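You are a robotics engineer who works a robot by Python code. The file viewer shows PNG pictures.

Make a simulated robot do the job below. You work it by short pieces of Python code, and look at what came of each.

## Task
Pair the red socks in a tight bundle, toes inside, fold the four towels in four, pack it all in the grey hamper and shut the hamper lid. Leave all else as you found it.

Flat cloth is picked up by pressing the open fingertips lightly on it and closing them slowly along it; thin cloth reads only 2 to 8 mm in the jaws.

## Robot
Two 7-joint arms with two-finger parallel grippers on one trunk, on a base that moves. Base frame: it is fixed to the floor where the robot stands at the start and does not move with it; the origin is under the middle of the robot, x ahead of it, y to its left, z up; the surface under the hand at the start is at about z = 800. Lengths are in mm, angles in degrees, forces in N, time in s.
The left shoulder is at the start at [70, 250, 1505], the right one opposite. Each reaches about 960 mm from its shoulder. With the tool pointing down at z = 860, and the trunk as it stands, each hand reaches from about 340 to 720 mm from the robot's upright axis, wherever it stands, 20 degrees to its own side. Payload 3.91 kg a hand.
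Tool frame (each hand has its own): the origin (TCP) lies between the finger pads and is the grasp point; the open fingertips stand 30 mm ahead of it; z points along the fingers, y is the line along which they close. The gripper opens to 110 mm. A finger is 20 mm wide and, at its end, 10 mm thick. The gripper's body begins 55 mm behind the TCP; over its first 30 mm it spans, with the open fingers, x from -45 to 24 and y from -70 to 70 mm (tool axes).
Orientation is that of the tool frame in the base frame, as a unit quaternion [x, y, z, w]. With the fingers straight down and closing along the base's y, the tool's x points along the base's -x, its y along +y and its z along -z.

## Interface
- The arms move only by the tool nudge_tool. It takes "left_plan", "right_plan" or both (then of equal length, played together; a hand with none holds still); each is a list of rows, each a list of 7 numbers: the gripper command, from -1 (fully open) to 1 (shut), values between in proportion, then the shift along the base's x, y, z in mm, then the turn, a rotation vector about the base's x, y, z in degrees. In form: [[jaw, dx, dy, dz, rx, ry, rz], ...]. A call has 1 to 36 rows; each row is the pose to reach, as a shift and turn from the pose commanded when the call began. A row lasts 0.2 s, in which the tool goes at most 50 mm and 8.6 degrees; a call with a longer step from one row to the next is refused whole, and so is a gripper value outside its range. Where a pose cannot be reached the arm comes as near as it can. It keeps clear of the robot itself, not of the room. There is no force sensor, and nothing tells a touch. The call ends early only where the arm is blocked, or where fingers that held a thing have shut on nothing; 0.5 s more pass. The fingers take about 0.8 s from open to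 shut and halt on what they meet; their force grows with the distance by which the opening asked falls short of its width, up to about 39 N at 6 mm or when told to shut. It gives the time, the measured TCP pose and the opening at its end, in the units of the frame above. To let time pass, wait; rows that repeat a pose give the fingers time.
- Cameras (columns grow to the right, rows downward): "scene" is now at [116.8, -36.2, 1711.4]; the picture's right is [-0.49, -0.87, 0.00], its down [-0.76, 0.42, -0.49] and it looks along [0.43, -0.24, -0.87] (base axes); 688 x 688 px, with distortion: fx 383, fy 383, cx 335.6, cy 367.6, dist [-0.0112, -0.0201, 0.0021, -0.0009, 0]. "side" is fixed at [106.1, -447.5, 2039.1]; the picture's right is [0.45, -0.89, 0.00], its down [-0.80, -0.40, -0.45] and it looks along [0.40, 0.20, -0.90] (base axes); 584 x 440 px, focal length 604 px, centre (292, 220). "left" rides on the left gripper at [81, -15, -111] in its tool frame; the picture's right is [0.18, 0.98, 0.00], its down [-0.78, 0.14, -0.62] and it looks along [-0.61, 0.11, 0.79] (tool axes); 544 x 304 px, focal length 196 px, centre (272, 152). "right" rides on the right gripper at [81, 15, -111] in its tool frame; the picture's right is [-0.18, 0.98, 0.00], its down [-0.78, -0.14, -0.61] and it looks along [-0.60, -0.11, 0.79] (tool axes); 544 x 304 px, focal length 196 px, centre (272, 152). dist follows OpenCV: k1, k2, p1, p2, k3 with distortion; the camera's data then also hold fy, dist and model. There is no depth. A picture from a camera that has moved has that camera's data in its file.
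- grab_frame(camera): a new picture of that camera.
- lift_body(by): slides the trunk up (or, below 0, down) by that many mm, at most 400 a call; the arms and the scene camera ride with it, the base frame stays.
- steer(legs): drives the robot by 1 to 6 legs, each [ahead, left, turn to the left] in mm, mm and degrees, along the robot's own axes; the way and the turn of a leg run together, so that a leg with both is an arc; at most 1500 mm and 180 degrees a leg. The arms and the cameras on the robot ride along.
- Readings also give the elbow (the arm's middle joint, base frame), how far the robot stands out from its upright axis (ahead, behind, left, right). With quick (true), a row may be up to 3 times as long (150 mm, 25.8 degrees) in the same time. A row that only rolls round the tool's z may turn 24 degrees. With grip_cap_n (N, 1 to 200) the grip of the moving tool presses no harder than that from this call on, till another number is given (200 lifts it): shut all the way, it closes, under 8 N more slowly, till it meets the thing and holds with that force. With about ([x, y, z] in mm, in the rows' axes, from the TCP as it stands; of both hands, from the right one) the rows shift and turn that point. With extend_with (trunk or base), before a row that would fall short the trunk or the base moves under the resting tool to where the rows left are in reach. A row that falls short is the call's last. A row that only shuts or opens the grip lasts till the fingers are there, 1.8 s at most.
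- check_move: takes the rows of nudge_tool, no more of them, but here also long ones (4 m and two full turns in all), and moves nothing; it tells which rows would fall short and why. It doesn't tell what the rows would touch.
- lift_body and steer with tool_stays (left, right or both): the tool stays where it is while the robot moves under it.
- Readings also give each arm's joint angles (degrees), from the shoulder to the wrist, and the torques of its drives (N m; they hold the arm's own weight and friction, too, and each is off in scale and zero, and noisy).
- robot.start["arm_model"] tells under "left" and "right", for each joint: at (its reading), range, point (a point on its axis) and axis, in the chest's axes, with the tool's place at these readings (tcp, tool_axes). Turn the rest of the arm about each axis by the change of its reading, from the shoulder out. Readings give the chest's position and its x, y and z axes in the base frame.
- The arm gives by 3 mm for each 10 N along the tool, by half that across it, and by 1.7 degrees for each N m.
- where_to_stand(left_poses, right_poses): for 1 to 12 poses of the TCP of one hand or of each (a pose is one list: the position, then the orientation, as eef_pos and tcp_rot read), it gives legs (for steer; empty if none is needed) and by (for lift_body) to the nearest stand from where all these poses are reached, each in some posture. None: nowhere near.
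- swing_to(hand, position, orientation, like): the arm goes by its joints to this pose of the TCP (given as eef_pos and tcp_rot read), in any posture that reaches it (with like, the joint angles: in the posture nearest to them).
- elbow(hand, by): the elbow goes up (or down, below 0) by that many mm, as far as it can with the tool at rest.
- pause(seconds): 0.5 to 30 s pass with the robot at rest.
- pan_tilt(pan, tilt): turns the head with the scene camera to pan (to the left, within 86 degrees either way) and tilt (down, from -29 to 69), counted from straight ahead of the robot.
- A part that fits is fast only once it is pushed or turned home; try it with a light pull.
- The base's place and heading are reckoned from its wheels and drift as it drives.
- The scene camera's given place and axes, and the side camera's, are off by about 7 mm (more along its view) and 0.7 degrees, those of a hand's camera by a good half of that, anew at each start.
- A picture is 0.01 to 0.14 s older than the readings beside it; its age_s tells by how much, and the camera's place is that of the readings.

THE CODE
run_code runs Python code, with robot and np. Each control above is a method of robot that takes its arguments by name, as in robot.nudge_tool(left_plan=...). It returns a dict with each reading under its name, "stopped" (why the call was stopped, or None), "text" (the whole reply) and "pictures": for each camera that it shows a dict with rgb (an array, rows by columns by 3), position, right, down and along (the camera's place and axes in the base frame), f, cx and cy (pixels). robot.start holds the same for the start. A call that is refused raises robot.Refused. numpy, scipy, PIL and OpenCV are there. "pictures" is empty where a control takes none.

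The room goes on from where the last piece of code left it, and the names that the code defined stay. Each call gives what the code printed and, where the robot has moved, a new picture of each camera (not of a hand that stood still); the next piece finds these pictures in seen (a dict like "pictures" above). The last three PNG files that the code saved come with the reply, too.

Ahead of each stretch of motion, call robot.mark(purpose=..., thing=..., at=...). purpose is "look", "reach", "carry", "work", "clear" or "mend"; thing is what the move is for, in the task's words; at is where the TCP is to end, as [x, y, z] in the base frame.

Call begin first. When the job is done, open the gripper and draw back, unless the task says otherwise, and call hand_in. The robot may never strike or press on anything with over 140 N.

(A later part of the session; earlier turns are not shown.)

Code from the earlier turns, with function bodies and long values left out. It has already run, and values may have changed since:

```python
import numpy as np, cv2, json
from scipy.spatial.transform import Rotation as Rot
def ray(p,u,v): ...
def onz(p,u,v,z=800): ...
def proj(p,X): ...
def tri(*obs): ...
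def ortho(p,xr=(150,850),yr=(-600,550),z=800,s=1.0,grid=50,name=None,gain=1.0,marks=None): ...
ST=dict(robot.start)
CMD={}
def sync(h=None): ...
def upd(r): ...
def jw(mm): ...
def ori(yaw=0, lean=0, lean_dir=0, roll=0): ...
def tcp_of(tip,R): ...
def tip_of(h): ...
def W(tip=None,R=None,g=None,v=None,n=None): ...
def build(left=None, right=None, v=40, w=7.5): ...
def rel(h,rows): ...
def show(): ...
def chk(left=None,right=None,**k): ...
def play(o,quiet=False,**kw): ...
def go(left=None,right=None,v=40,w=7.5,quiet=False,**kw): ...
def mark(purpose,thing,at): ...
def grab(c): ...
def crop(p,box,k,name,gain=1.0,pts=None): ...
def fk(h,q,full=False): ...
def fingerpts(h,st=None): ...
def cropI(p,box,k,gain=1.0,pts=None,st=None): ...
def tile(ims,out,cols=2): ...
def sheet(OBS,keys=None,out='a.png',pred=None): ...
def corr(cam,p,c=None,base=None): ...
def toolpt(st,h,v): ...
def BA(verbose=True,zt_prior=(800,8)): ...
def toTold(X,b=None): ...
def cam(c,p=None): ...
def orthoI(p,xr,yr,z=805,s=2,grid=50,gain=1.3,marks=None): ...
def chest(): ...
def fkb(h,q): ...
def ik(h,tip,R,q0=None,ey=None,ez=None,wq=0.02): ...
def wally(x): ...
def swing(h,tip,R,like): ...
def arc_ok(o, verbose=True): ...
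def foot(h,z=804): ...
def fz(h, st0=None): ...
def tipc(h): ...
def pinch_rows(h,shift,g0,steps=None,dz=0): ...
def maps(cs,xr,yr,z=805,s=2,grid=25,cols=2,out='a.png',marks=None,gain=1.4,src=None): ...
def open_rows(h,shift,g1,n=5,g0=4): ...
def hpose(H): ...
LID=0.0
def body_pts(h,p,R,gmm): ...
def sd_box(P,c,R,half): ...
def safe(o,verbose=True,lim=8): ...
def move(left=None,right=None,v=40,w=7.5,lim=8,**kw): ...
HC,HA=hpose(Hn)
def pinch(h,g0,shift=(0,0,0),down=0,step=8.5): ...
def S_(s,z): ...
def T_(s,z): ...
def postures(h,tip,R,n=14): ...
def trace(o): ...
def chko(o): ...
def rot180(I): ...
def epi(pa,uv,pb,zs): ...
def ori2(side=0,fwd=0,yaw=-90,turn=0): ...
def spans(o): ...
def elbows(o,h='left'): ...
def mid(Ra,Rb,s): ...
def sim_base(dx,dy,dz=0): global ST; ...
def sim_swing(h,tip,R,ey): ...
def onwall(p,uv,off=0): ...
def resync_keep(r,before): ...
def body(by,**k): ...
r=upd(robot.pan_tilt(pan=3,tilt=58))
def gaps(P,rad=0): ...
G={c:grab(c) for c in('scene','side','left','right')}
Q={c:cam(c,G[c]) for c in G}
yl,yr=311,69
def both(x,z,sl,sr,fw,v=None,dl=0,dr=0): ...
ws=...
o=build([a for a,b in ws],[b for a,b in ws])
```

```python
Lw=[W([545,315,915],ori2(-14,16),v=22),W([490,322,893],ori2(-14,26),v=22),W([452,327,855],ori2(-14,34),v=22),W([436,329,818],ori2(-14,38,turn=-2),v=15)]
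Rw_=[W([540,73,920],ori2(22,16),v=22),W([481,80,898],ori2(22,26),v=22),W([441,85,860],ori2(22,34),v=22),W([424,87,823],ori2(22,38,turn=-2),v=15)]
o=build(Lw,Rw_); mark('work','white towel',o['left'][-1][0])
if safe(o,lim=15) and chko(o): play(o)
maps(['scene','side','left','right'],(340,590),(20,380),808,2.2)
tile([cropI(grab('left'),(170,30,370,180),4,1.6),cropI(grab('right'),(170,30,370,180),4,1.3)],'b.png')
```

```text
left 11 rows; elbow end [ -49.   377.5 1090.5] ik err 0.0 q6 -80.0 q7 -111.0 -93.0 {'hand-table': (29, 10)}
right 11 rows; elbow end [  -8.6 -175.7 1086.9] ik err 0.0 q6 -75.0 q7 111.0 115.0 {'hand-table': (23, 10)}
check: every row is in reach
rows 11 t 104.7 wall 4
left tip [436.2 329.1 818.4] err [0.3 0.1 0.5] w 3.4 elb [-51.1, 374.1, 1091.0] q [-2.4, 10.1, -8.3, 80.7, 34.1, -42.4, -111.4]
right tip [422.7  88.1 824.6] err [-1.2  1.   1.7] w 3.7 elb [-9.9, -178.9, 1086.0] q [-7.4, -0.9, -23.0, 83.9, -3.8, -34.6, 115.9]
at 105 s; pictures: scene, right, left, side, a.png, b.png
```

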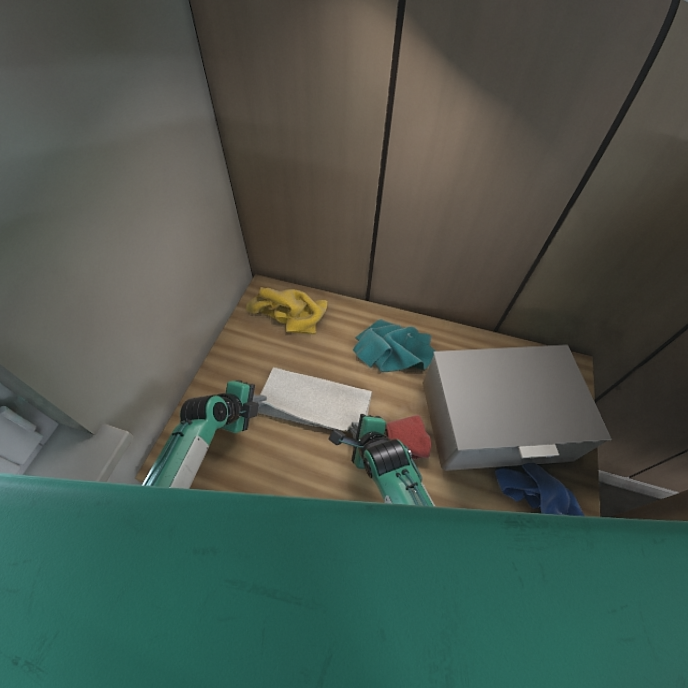

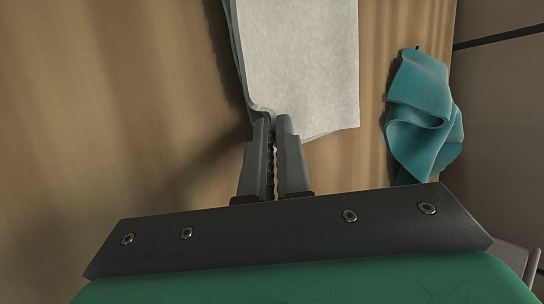

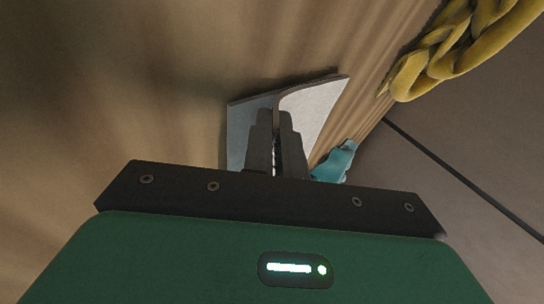

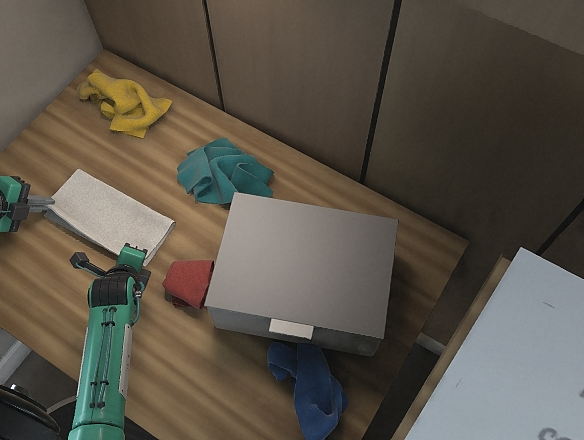

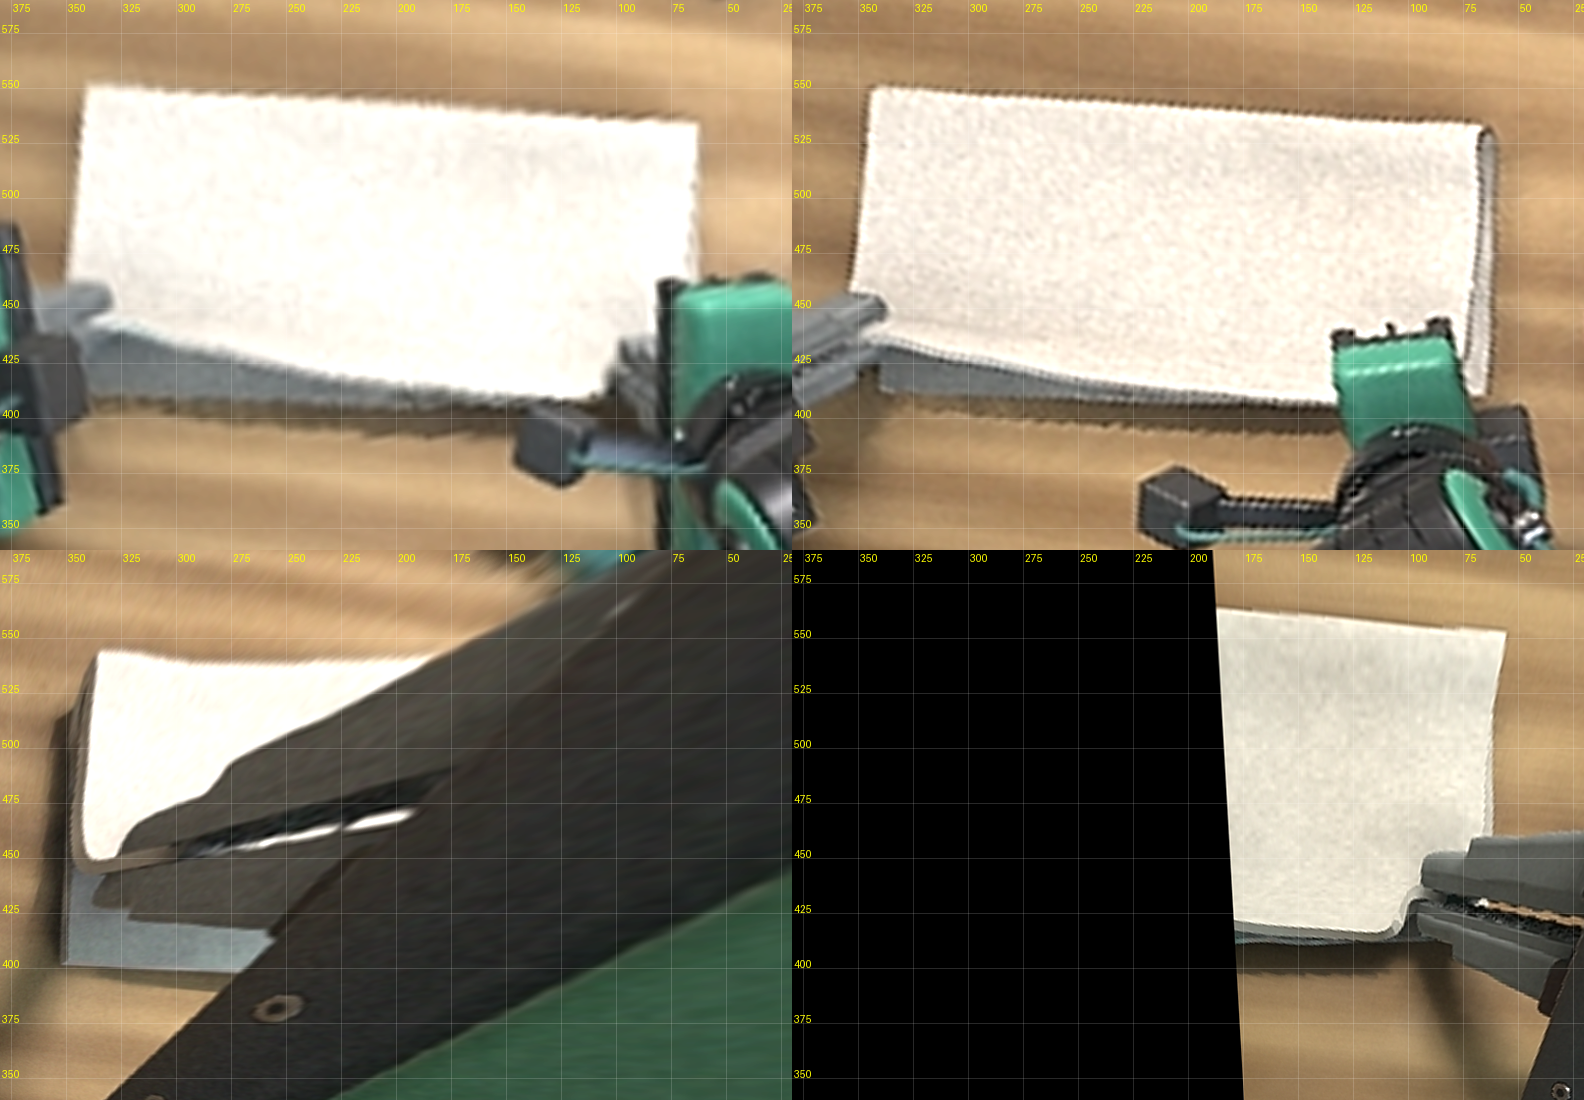

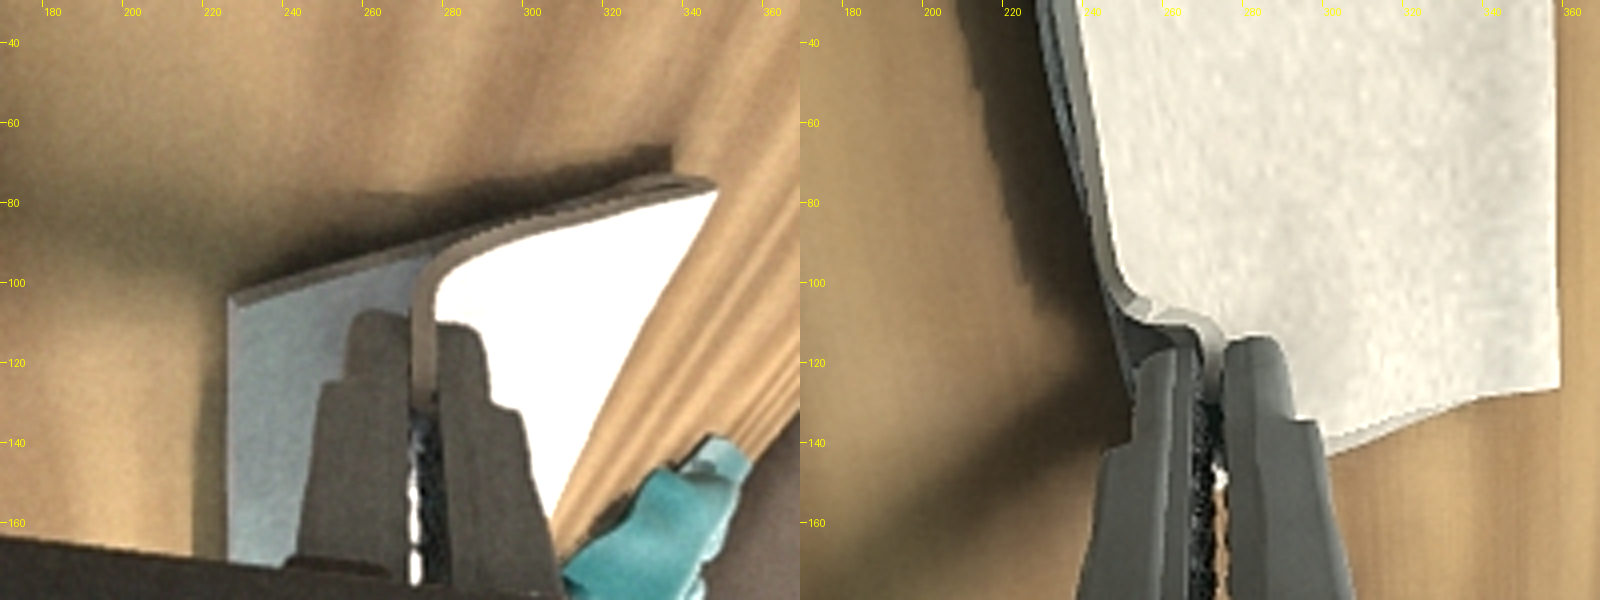

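```python
def back(h,d): return tipc(h)-d*CMD[h][1].apply([0,0,1])
mark('clear','white towel',[478,335,900])
Lw=[W(tipc('left')+[-3,0,0],g=0,n=1),W(g=17,n=1.5),W(back('left',36)+[-6,0,0],g=20,v=16),W([440,340,890],ori(-50,16,-20),35,v=25),W([480,335,862],ori(-3,0),42,v=22)]
Rw_=[W(n=1),W(g=17,n=1.5),W(back('right',36)+[-3,0,0],g=20,v=16),W([345,10,905],ori(-65,25,30),40),W([270,-110,930],ori(-35,10,20),60)]
o=build(Lw,Rw_)
if safe(o,lim=10) and chko(o): play(o)
maps(['scene','side','left'],(370,590),(30,380),808,2.4,marks=foot('left'))
```

```text
left 19 rows; elbow end [ 124.5  242.  1129.6] ik err 0.0 q6 -86.0 q7 -111.0 -19.0 {'hand-table': (29, 0)}
right 19 rows; elbow end [ -14.  -398.2 1148.5] ik err 0.0 q6 -84.0 q7 84.0 116.0 {'hand-table': (23, 1)}
check: every row is in reach
rows 19 t 109.9 wall 3
left tip [479.6 335.5 861.5] err [-0.4  0.5 -0.5] w 40.3 elb [114.9, 265.9, 1120.0] q [19.8, -9.3, 7.5, 68.5, -11.2, -87.3, -14.6]
right tip [ 268.1 -108.8  930.7] err [-1.8  1.2  0.8] w 59.5 elb [-15.9, -398.1, 1146.0] q [-14.3, 31.9, -31.3, 123.6, 13.2, -84.7, 84.4]
at 110 s; pictures: scene, right, left, side, a.png
```

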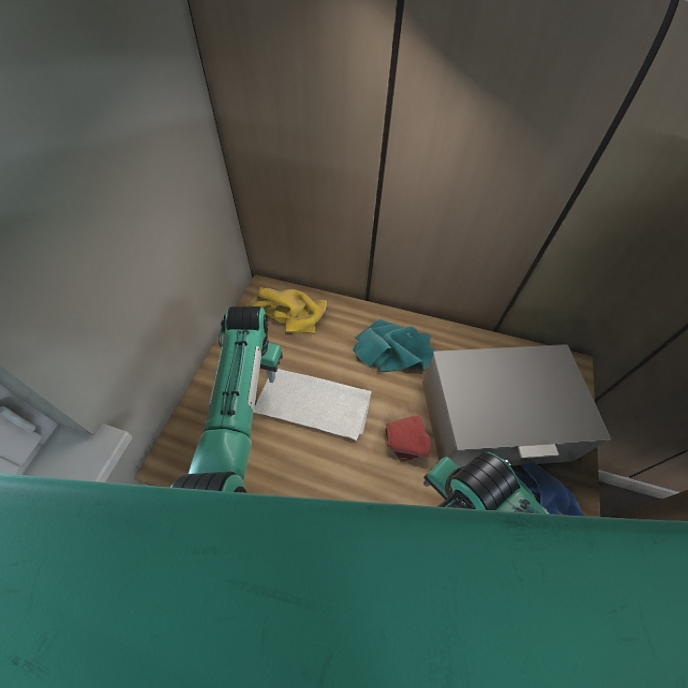

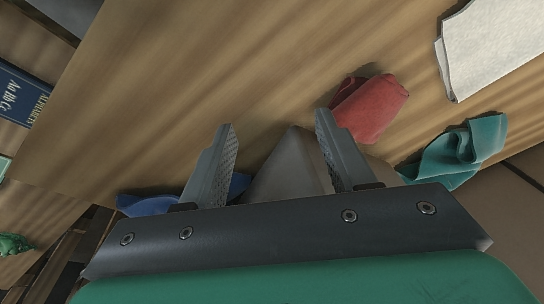

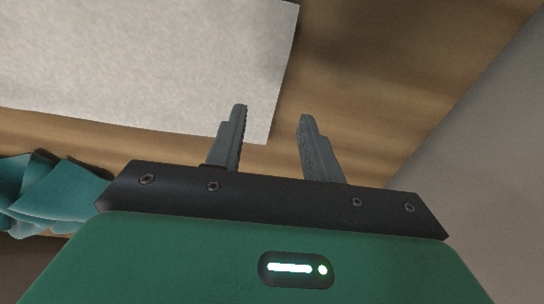

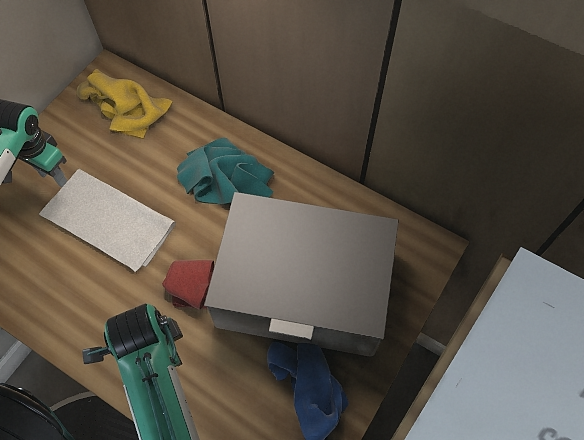

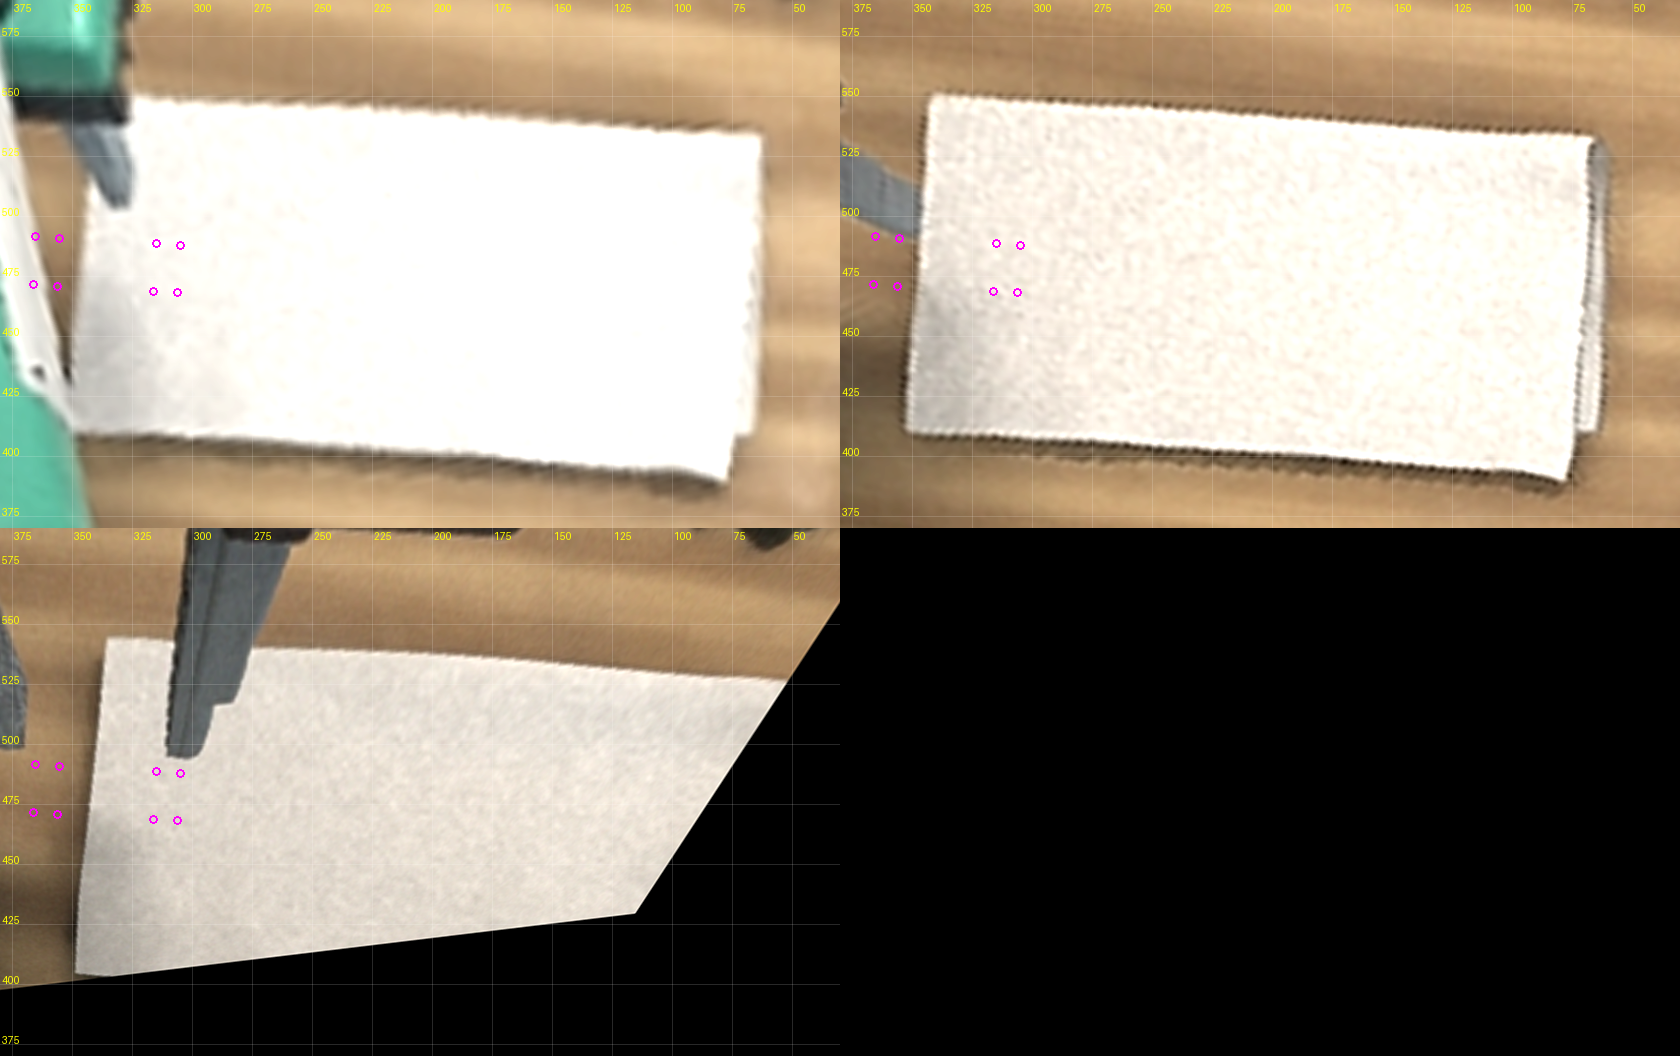

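```python
R4=ori(-3.5,8,-93.5); dy=np.array([-.06,-.998,0])
mark('reach','white towel',tcp_of([478,333,800],R4))
if move(left=[W([478,333,825],R4,40,v=20),W([478,333,798.5],g=40,v=10)]):
    e=ST['left_eef_pos'][2]-CMD['left'][0][2]; print(e)
```

```text
left 5 rows; elbow end [ 135.2  286.4 1128.2] ik err 0.0 q6 -85.0 q7 -19.0 -16.0 {}
rows 5 t 111.3 wall 1
left tip [478.  333.1 799.7] err [0.  0.  1.2] w 40.6 elb [131.9, 284.7, 1126.0] q [22.8, -7.2, 11.7, 54.7, -3.6, -78.6, -18.3]
right tip [ 268.4 -109.2  931.1] err [-1.5  0.8  1.2] w 59.5 elb [-15.9, -399.0, 1146.0] q [-14.3, 31.9, -31.2, 123.7, 13.2, -84.7, 84.4]
1.191957937752818
at 111 s; pictures: scene, left, side
```

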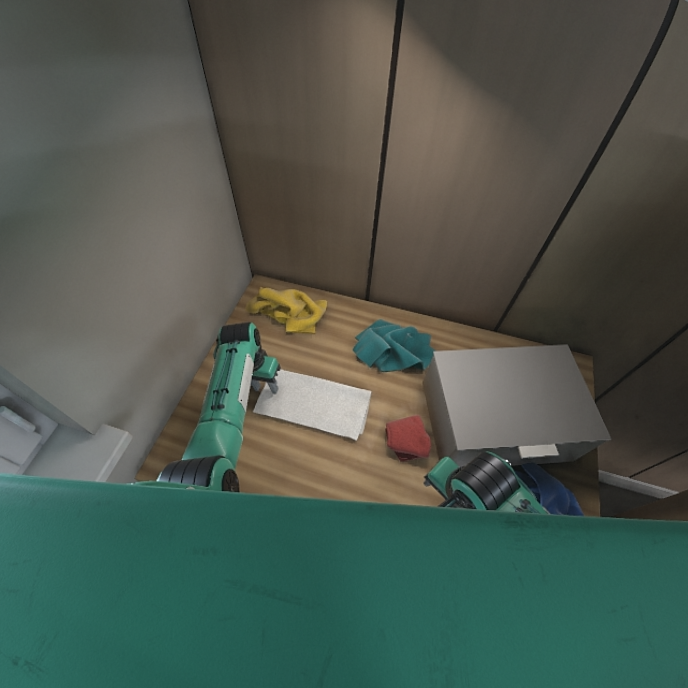

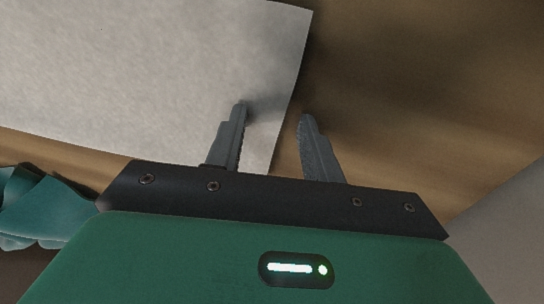

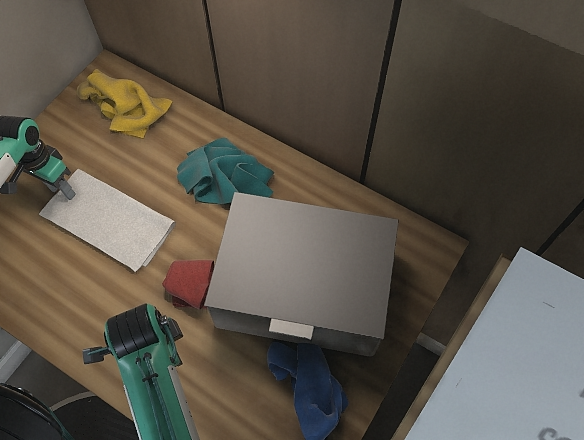

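```python
mark('work','white towel',tcp_of([477,319,800],R4))
play({'left':pinch('left',40,14*dy,1.0,step=7)})
cropI(grab('left'),(150,0,400,190),5,1.5).save('a.png')
```

```text
rows 7 t 113.0 wall 3
left tip [478.2 320.2 800.4] err [1.  1.1 2.9] w 8.4 elb [130.9, 278.1, 1125.9] q [22.4, -8.1, 11.0, 55.2, -4.3, -78.5, -17.6]
right tip [ 268.4 -108.9  931. ] err [-1.5  1.1  1.1] w 59.5 elb [-15.0, -398.9, 1146.1] q [-14.3, 31.9, -31.3, 123.6, 13.3, -84.7, 84.3]
at 113 s; pictures: scene, left, side, a.png
```

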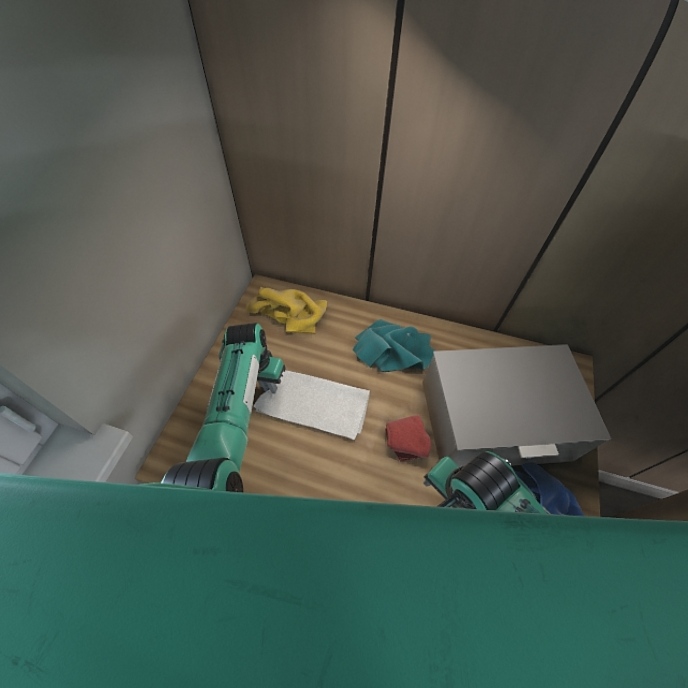

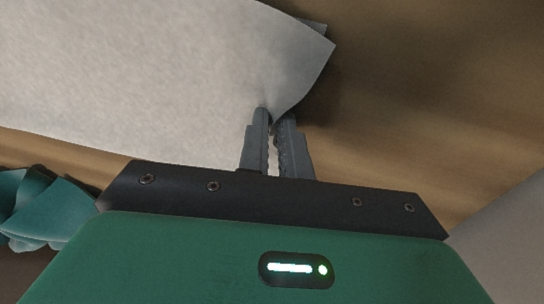

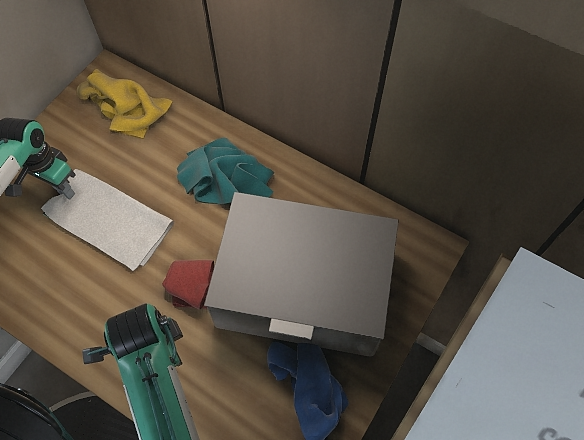

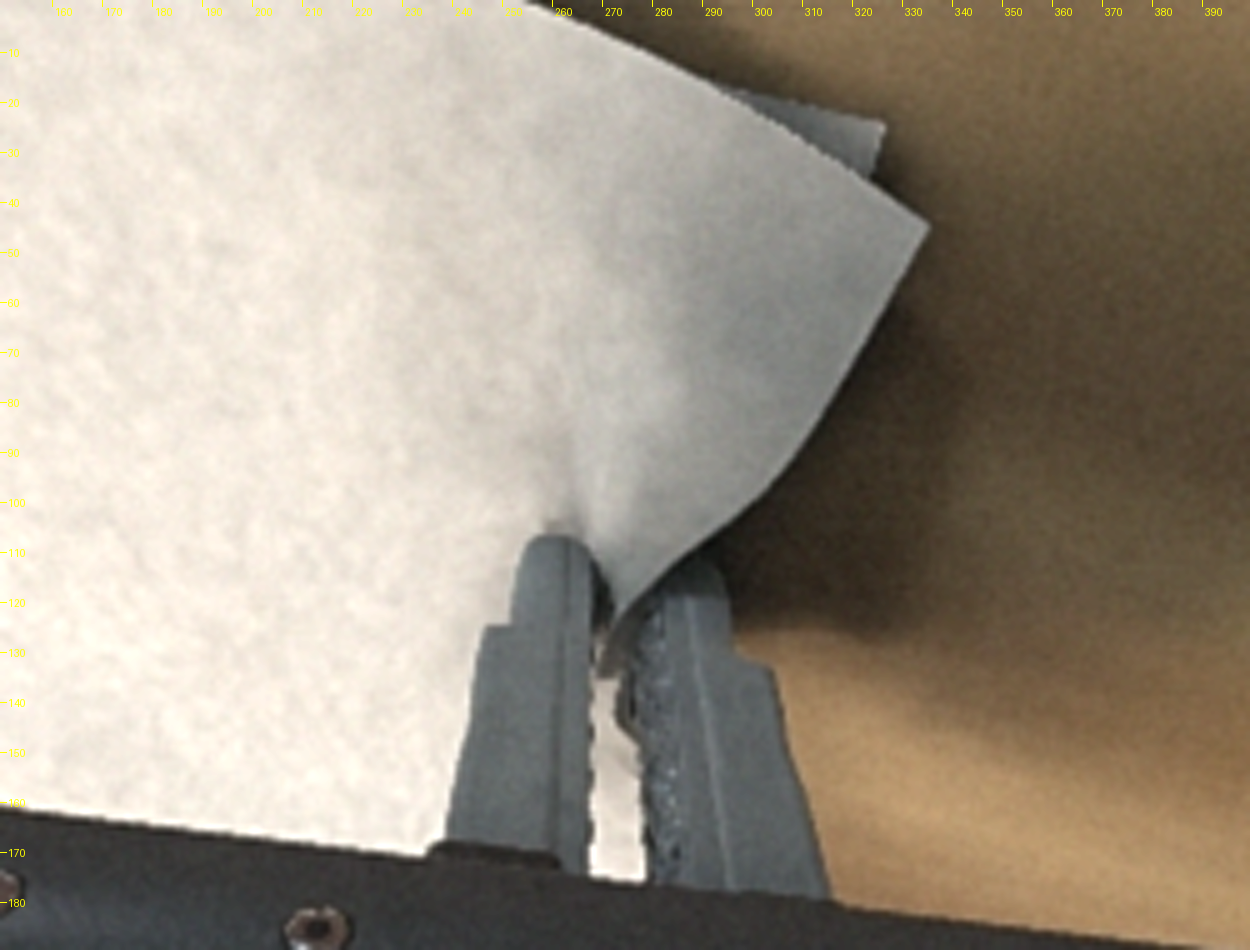

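```python
def flip_wps(p0,p1,h,yaw,l0,l1,dirb,v=22):
    # arc from grip p0 to p1, apex h above; lean from l0 (toward the travel) to l1 (back)
    p0=np.array(p0,float);p1=np.array(p1,float); ws=[]
    for a in(25,55,90,125,155,180):
        s=(1-np.cos(np.radians(a)))/2; p=p0+(p1-p0)*s+[0,0,h*np.sin(np.radians(a))]; l=l0+(-l1-l0)*min(1,a/165)
        ws.append(W(p,ori(yaw,abs(l),dirb if l>=0 else dirb+180),v=v if a<180 else 15))
    return ws
ws=flip_wps(tipc('left')+[0,0,3],[468,103,819],93,-3.5,8,30,-93.5)
mark('work','white towel',tcp_of(ws[-1]['tip'],ws[-1]['R']))
o=build(ws)
if safe(o) and chko(o): play(o)
maps(['scene','side','left','right'],(370,590),(20,260),812,3)
```

```text
left 16 rows; elbow end [ 205.2  181.8 1199.8] ik err 0.1 q6 -91.0 q7 -16.0 42.0 {}
check: left hand would fall short: row 16 (row 16: the arm would meet the robot's body; short by 7.0 mm and 0.0 degrees; the last pose is in reach with the trunk moved by -100.0 mm; with extend_with the robot looks for a place from which the rows are in reach)
at 114 s; pictures: scene, side, a.png
```

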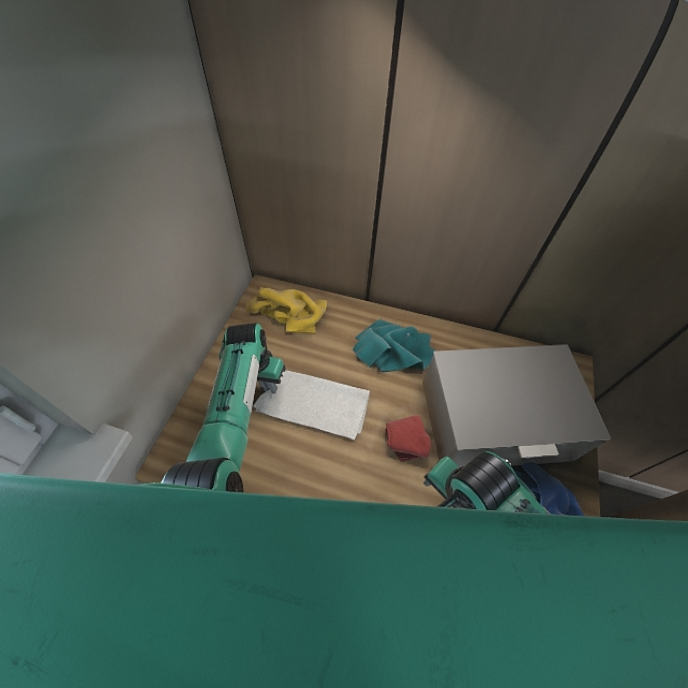

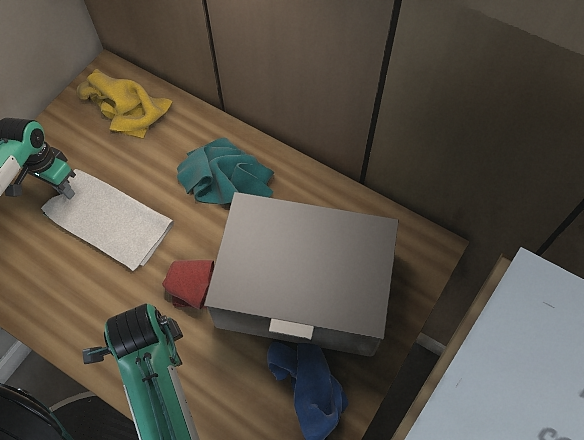

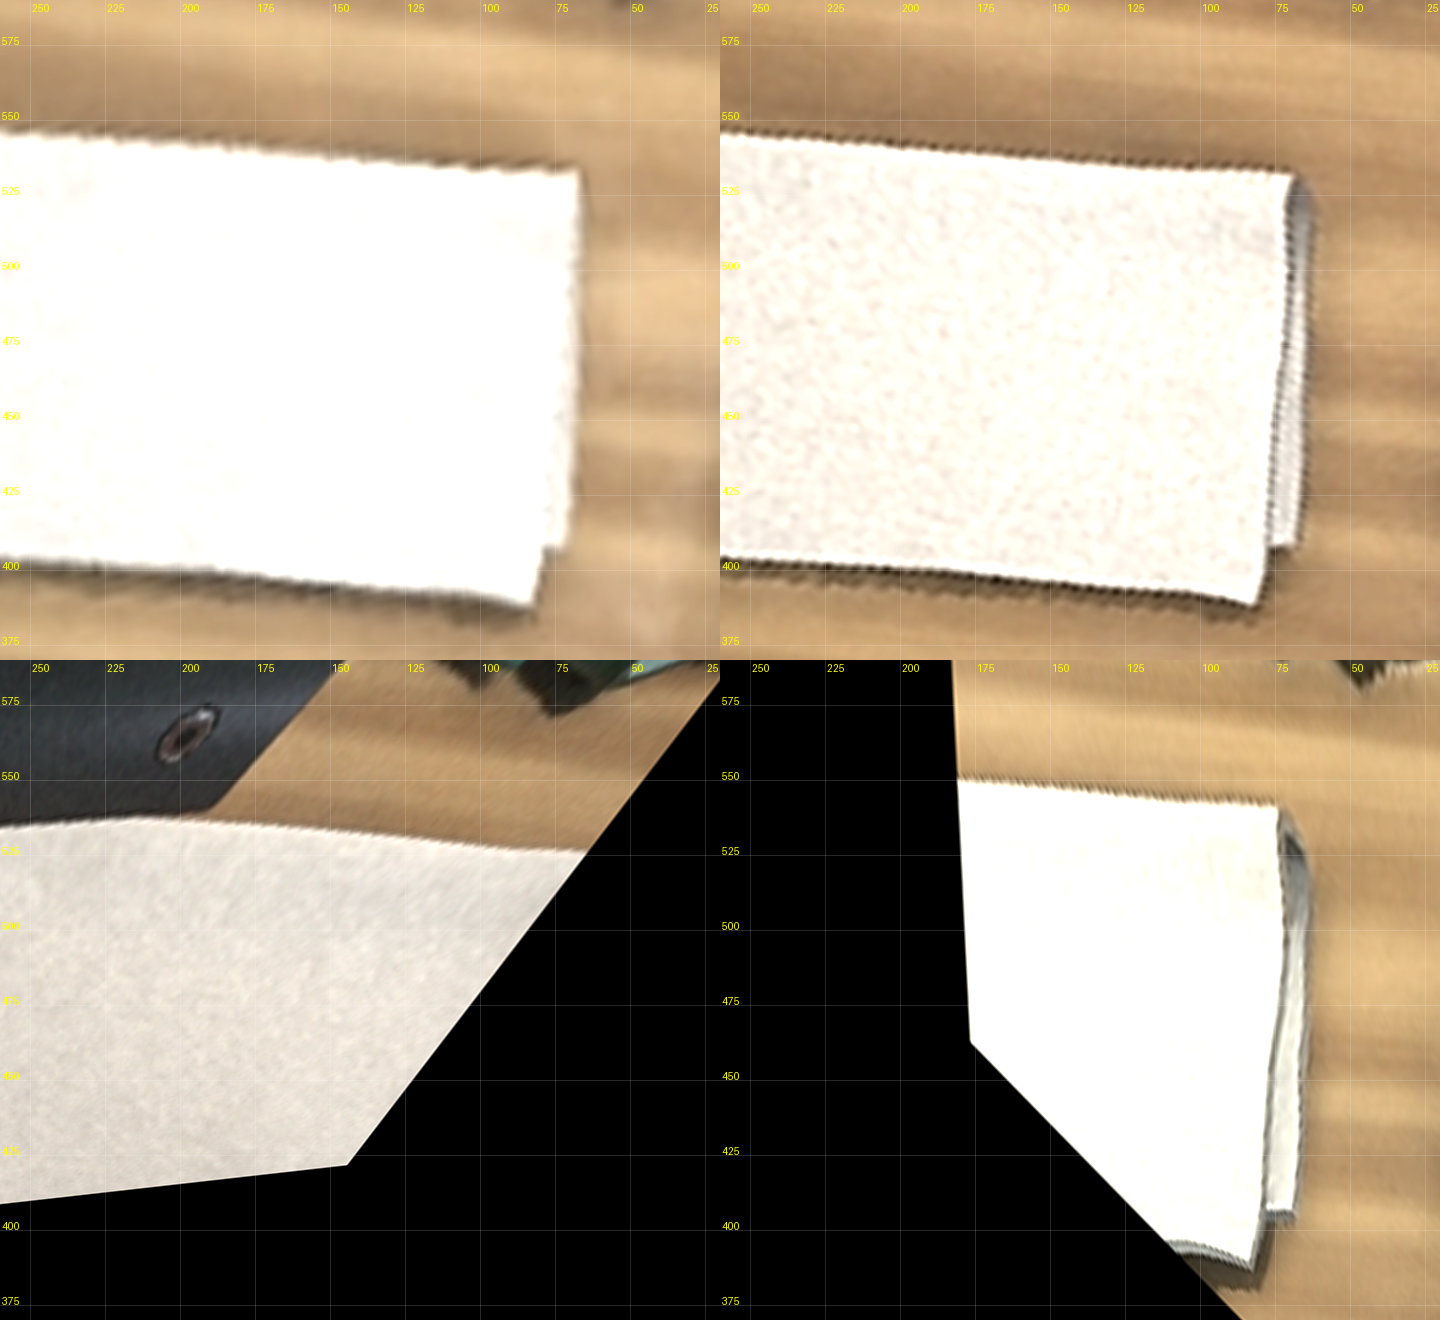

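```python
for l1 in(24,21,18):
    ws=flip_wps(tipc('left')+[0,0,3],[467,100,817],93,-3.5,8,l1,-93.5)
    o=build(ws)
    if safe(o) and chko(o):
        mark('work','white towel',tcp_of(ws[-1]['tip'],ws[-1]['R'])); play(o); break
maps(['scene','side','left','right'],(370,590),(20,260),812,3,gain=1.1)
```

```text
left 16 rows; elbow end [ 172.6  182.7 1173.7] ik err 0.0 q6 -91.0 q7 -16.0 33.0 {}
check: every row is in reach
rows 16 t 118.6 wall 6
left tip [467.1  99.1 816.7] err [ 0.1 -1.  -0.3] w 4.0 elb [208.1, 226.9, 1185.0] q [37.3, -13.9, -67.3, 34.4, 13.4, -82.1, 44.3]
right tip [ 268.6 -109.7  930.8] err [-1.3  0.3  0.9] w 59.5 elb [-16.0, -398.0, 1146.8] q [-14.3, 31.9, -31.3, 123.6, 13.1, -84.7, 84.4]
at 119 s; pictures: scene, left, side, a.png
```

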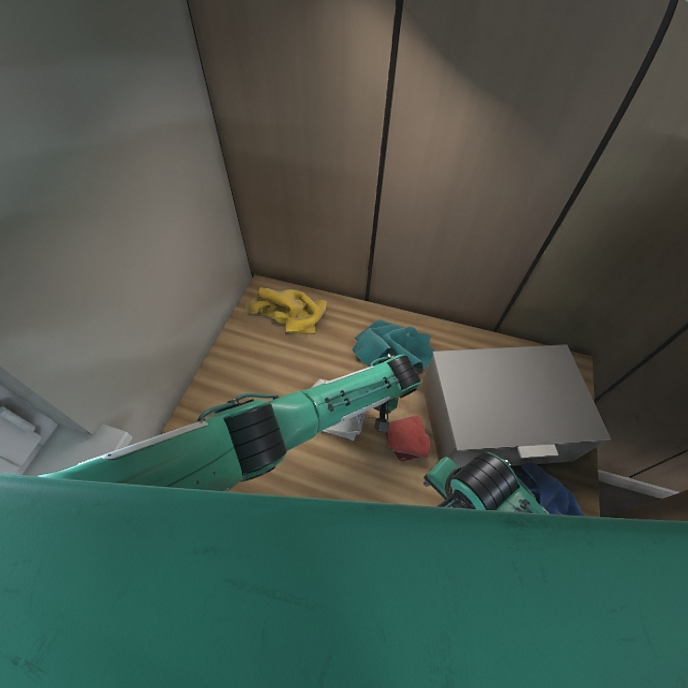

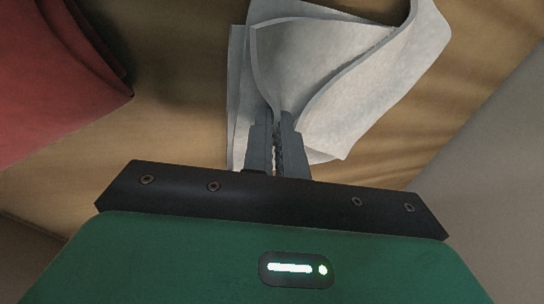

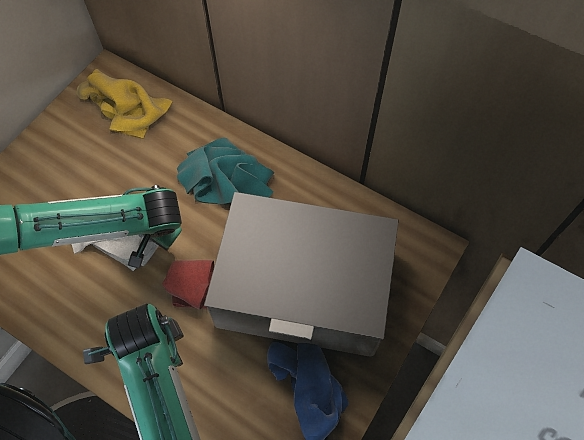

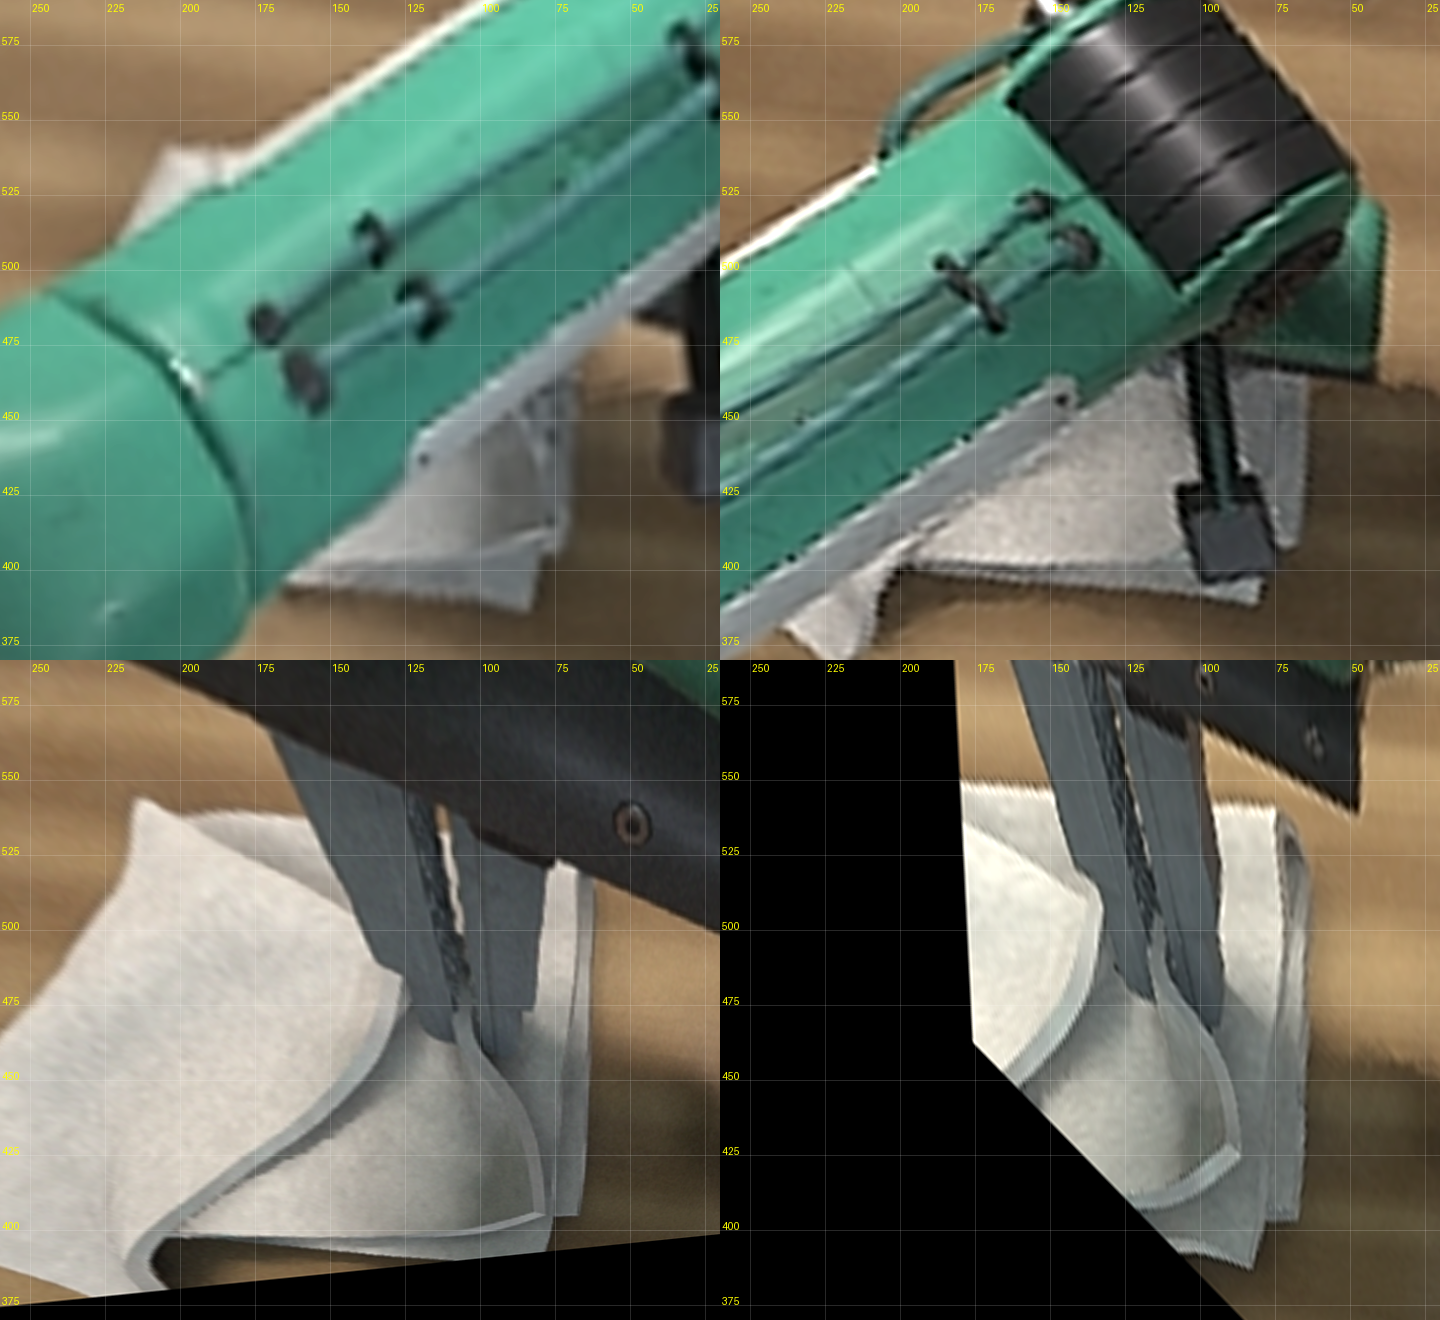

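```python
tile([cropI(grab('left'),(200,0,480,190),4,1.5),cropI(grab('right'),(400,0,544,150),5,1.1)],'a.png',1)
maps(['side','left'],(320,580),(40,320),812,3,gain=1.2,out='b.png')
```

```text
at 119 s; pictures: a.png, b.png
```

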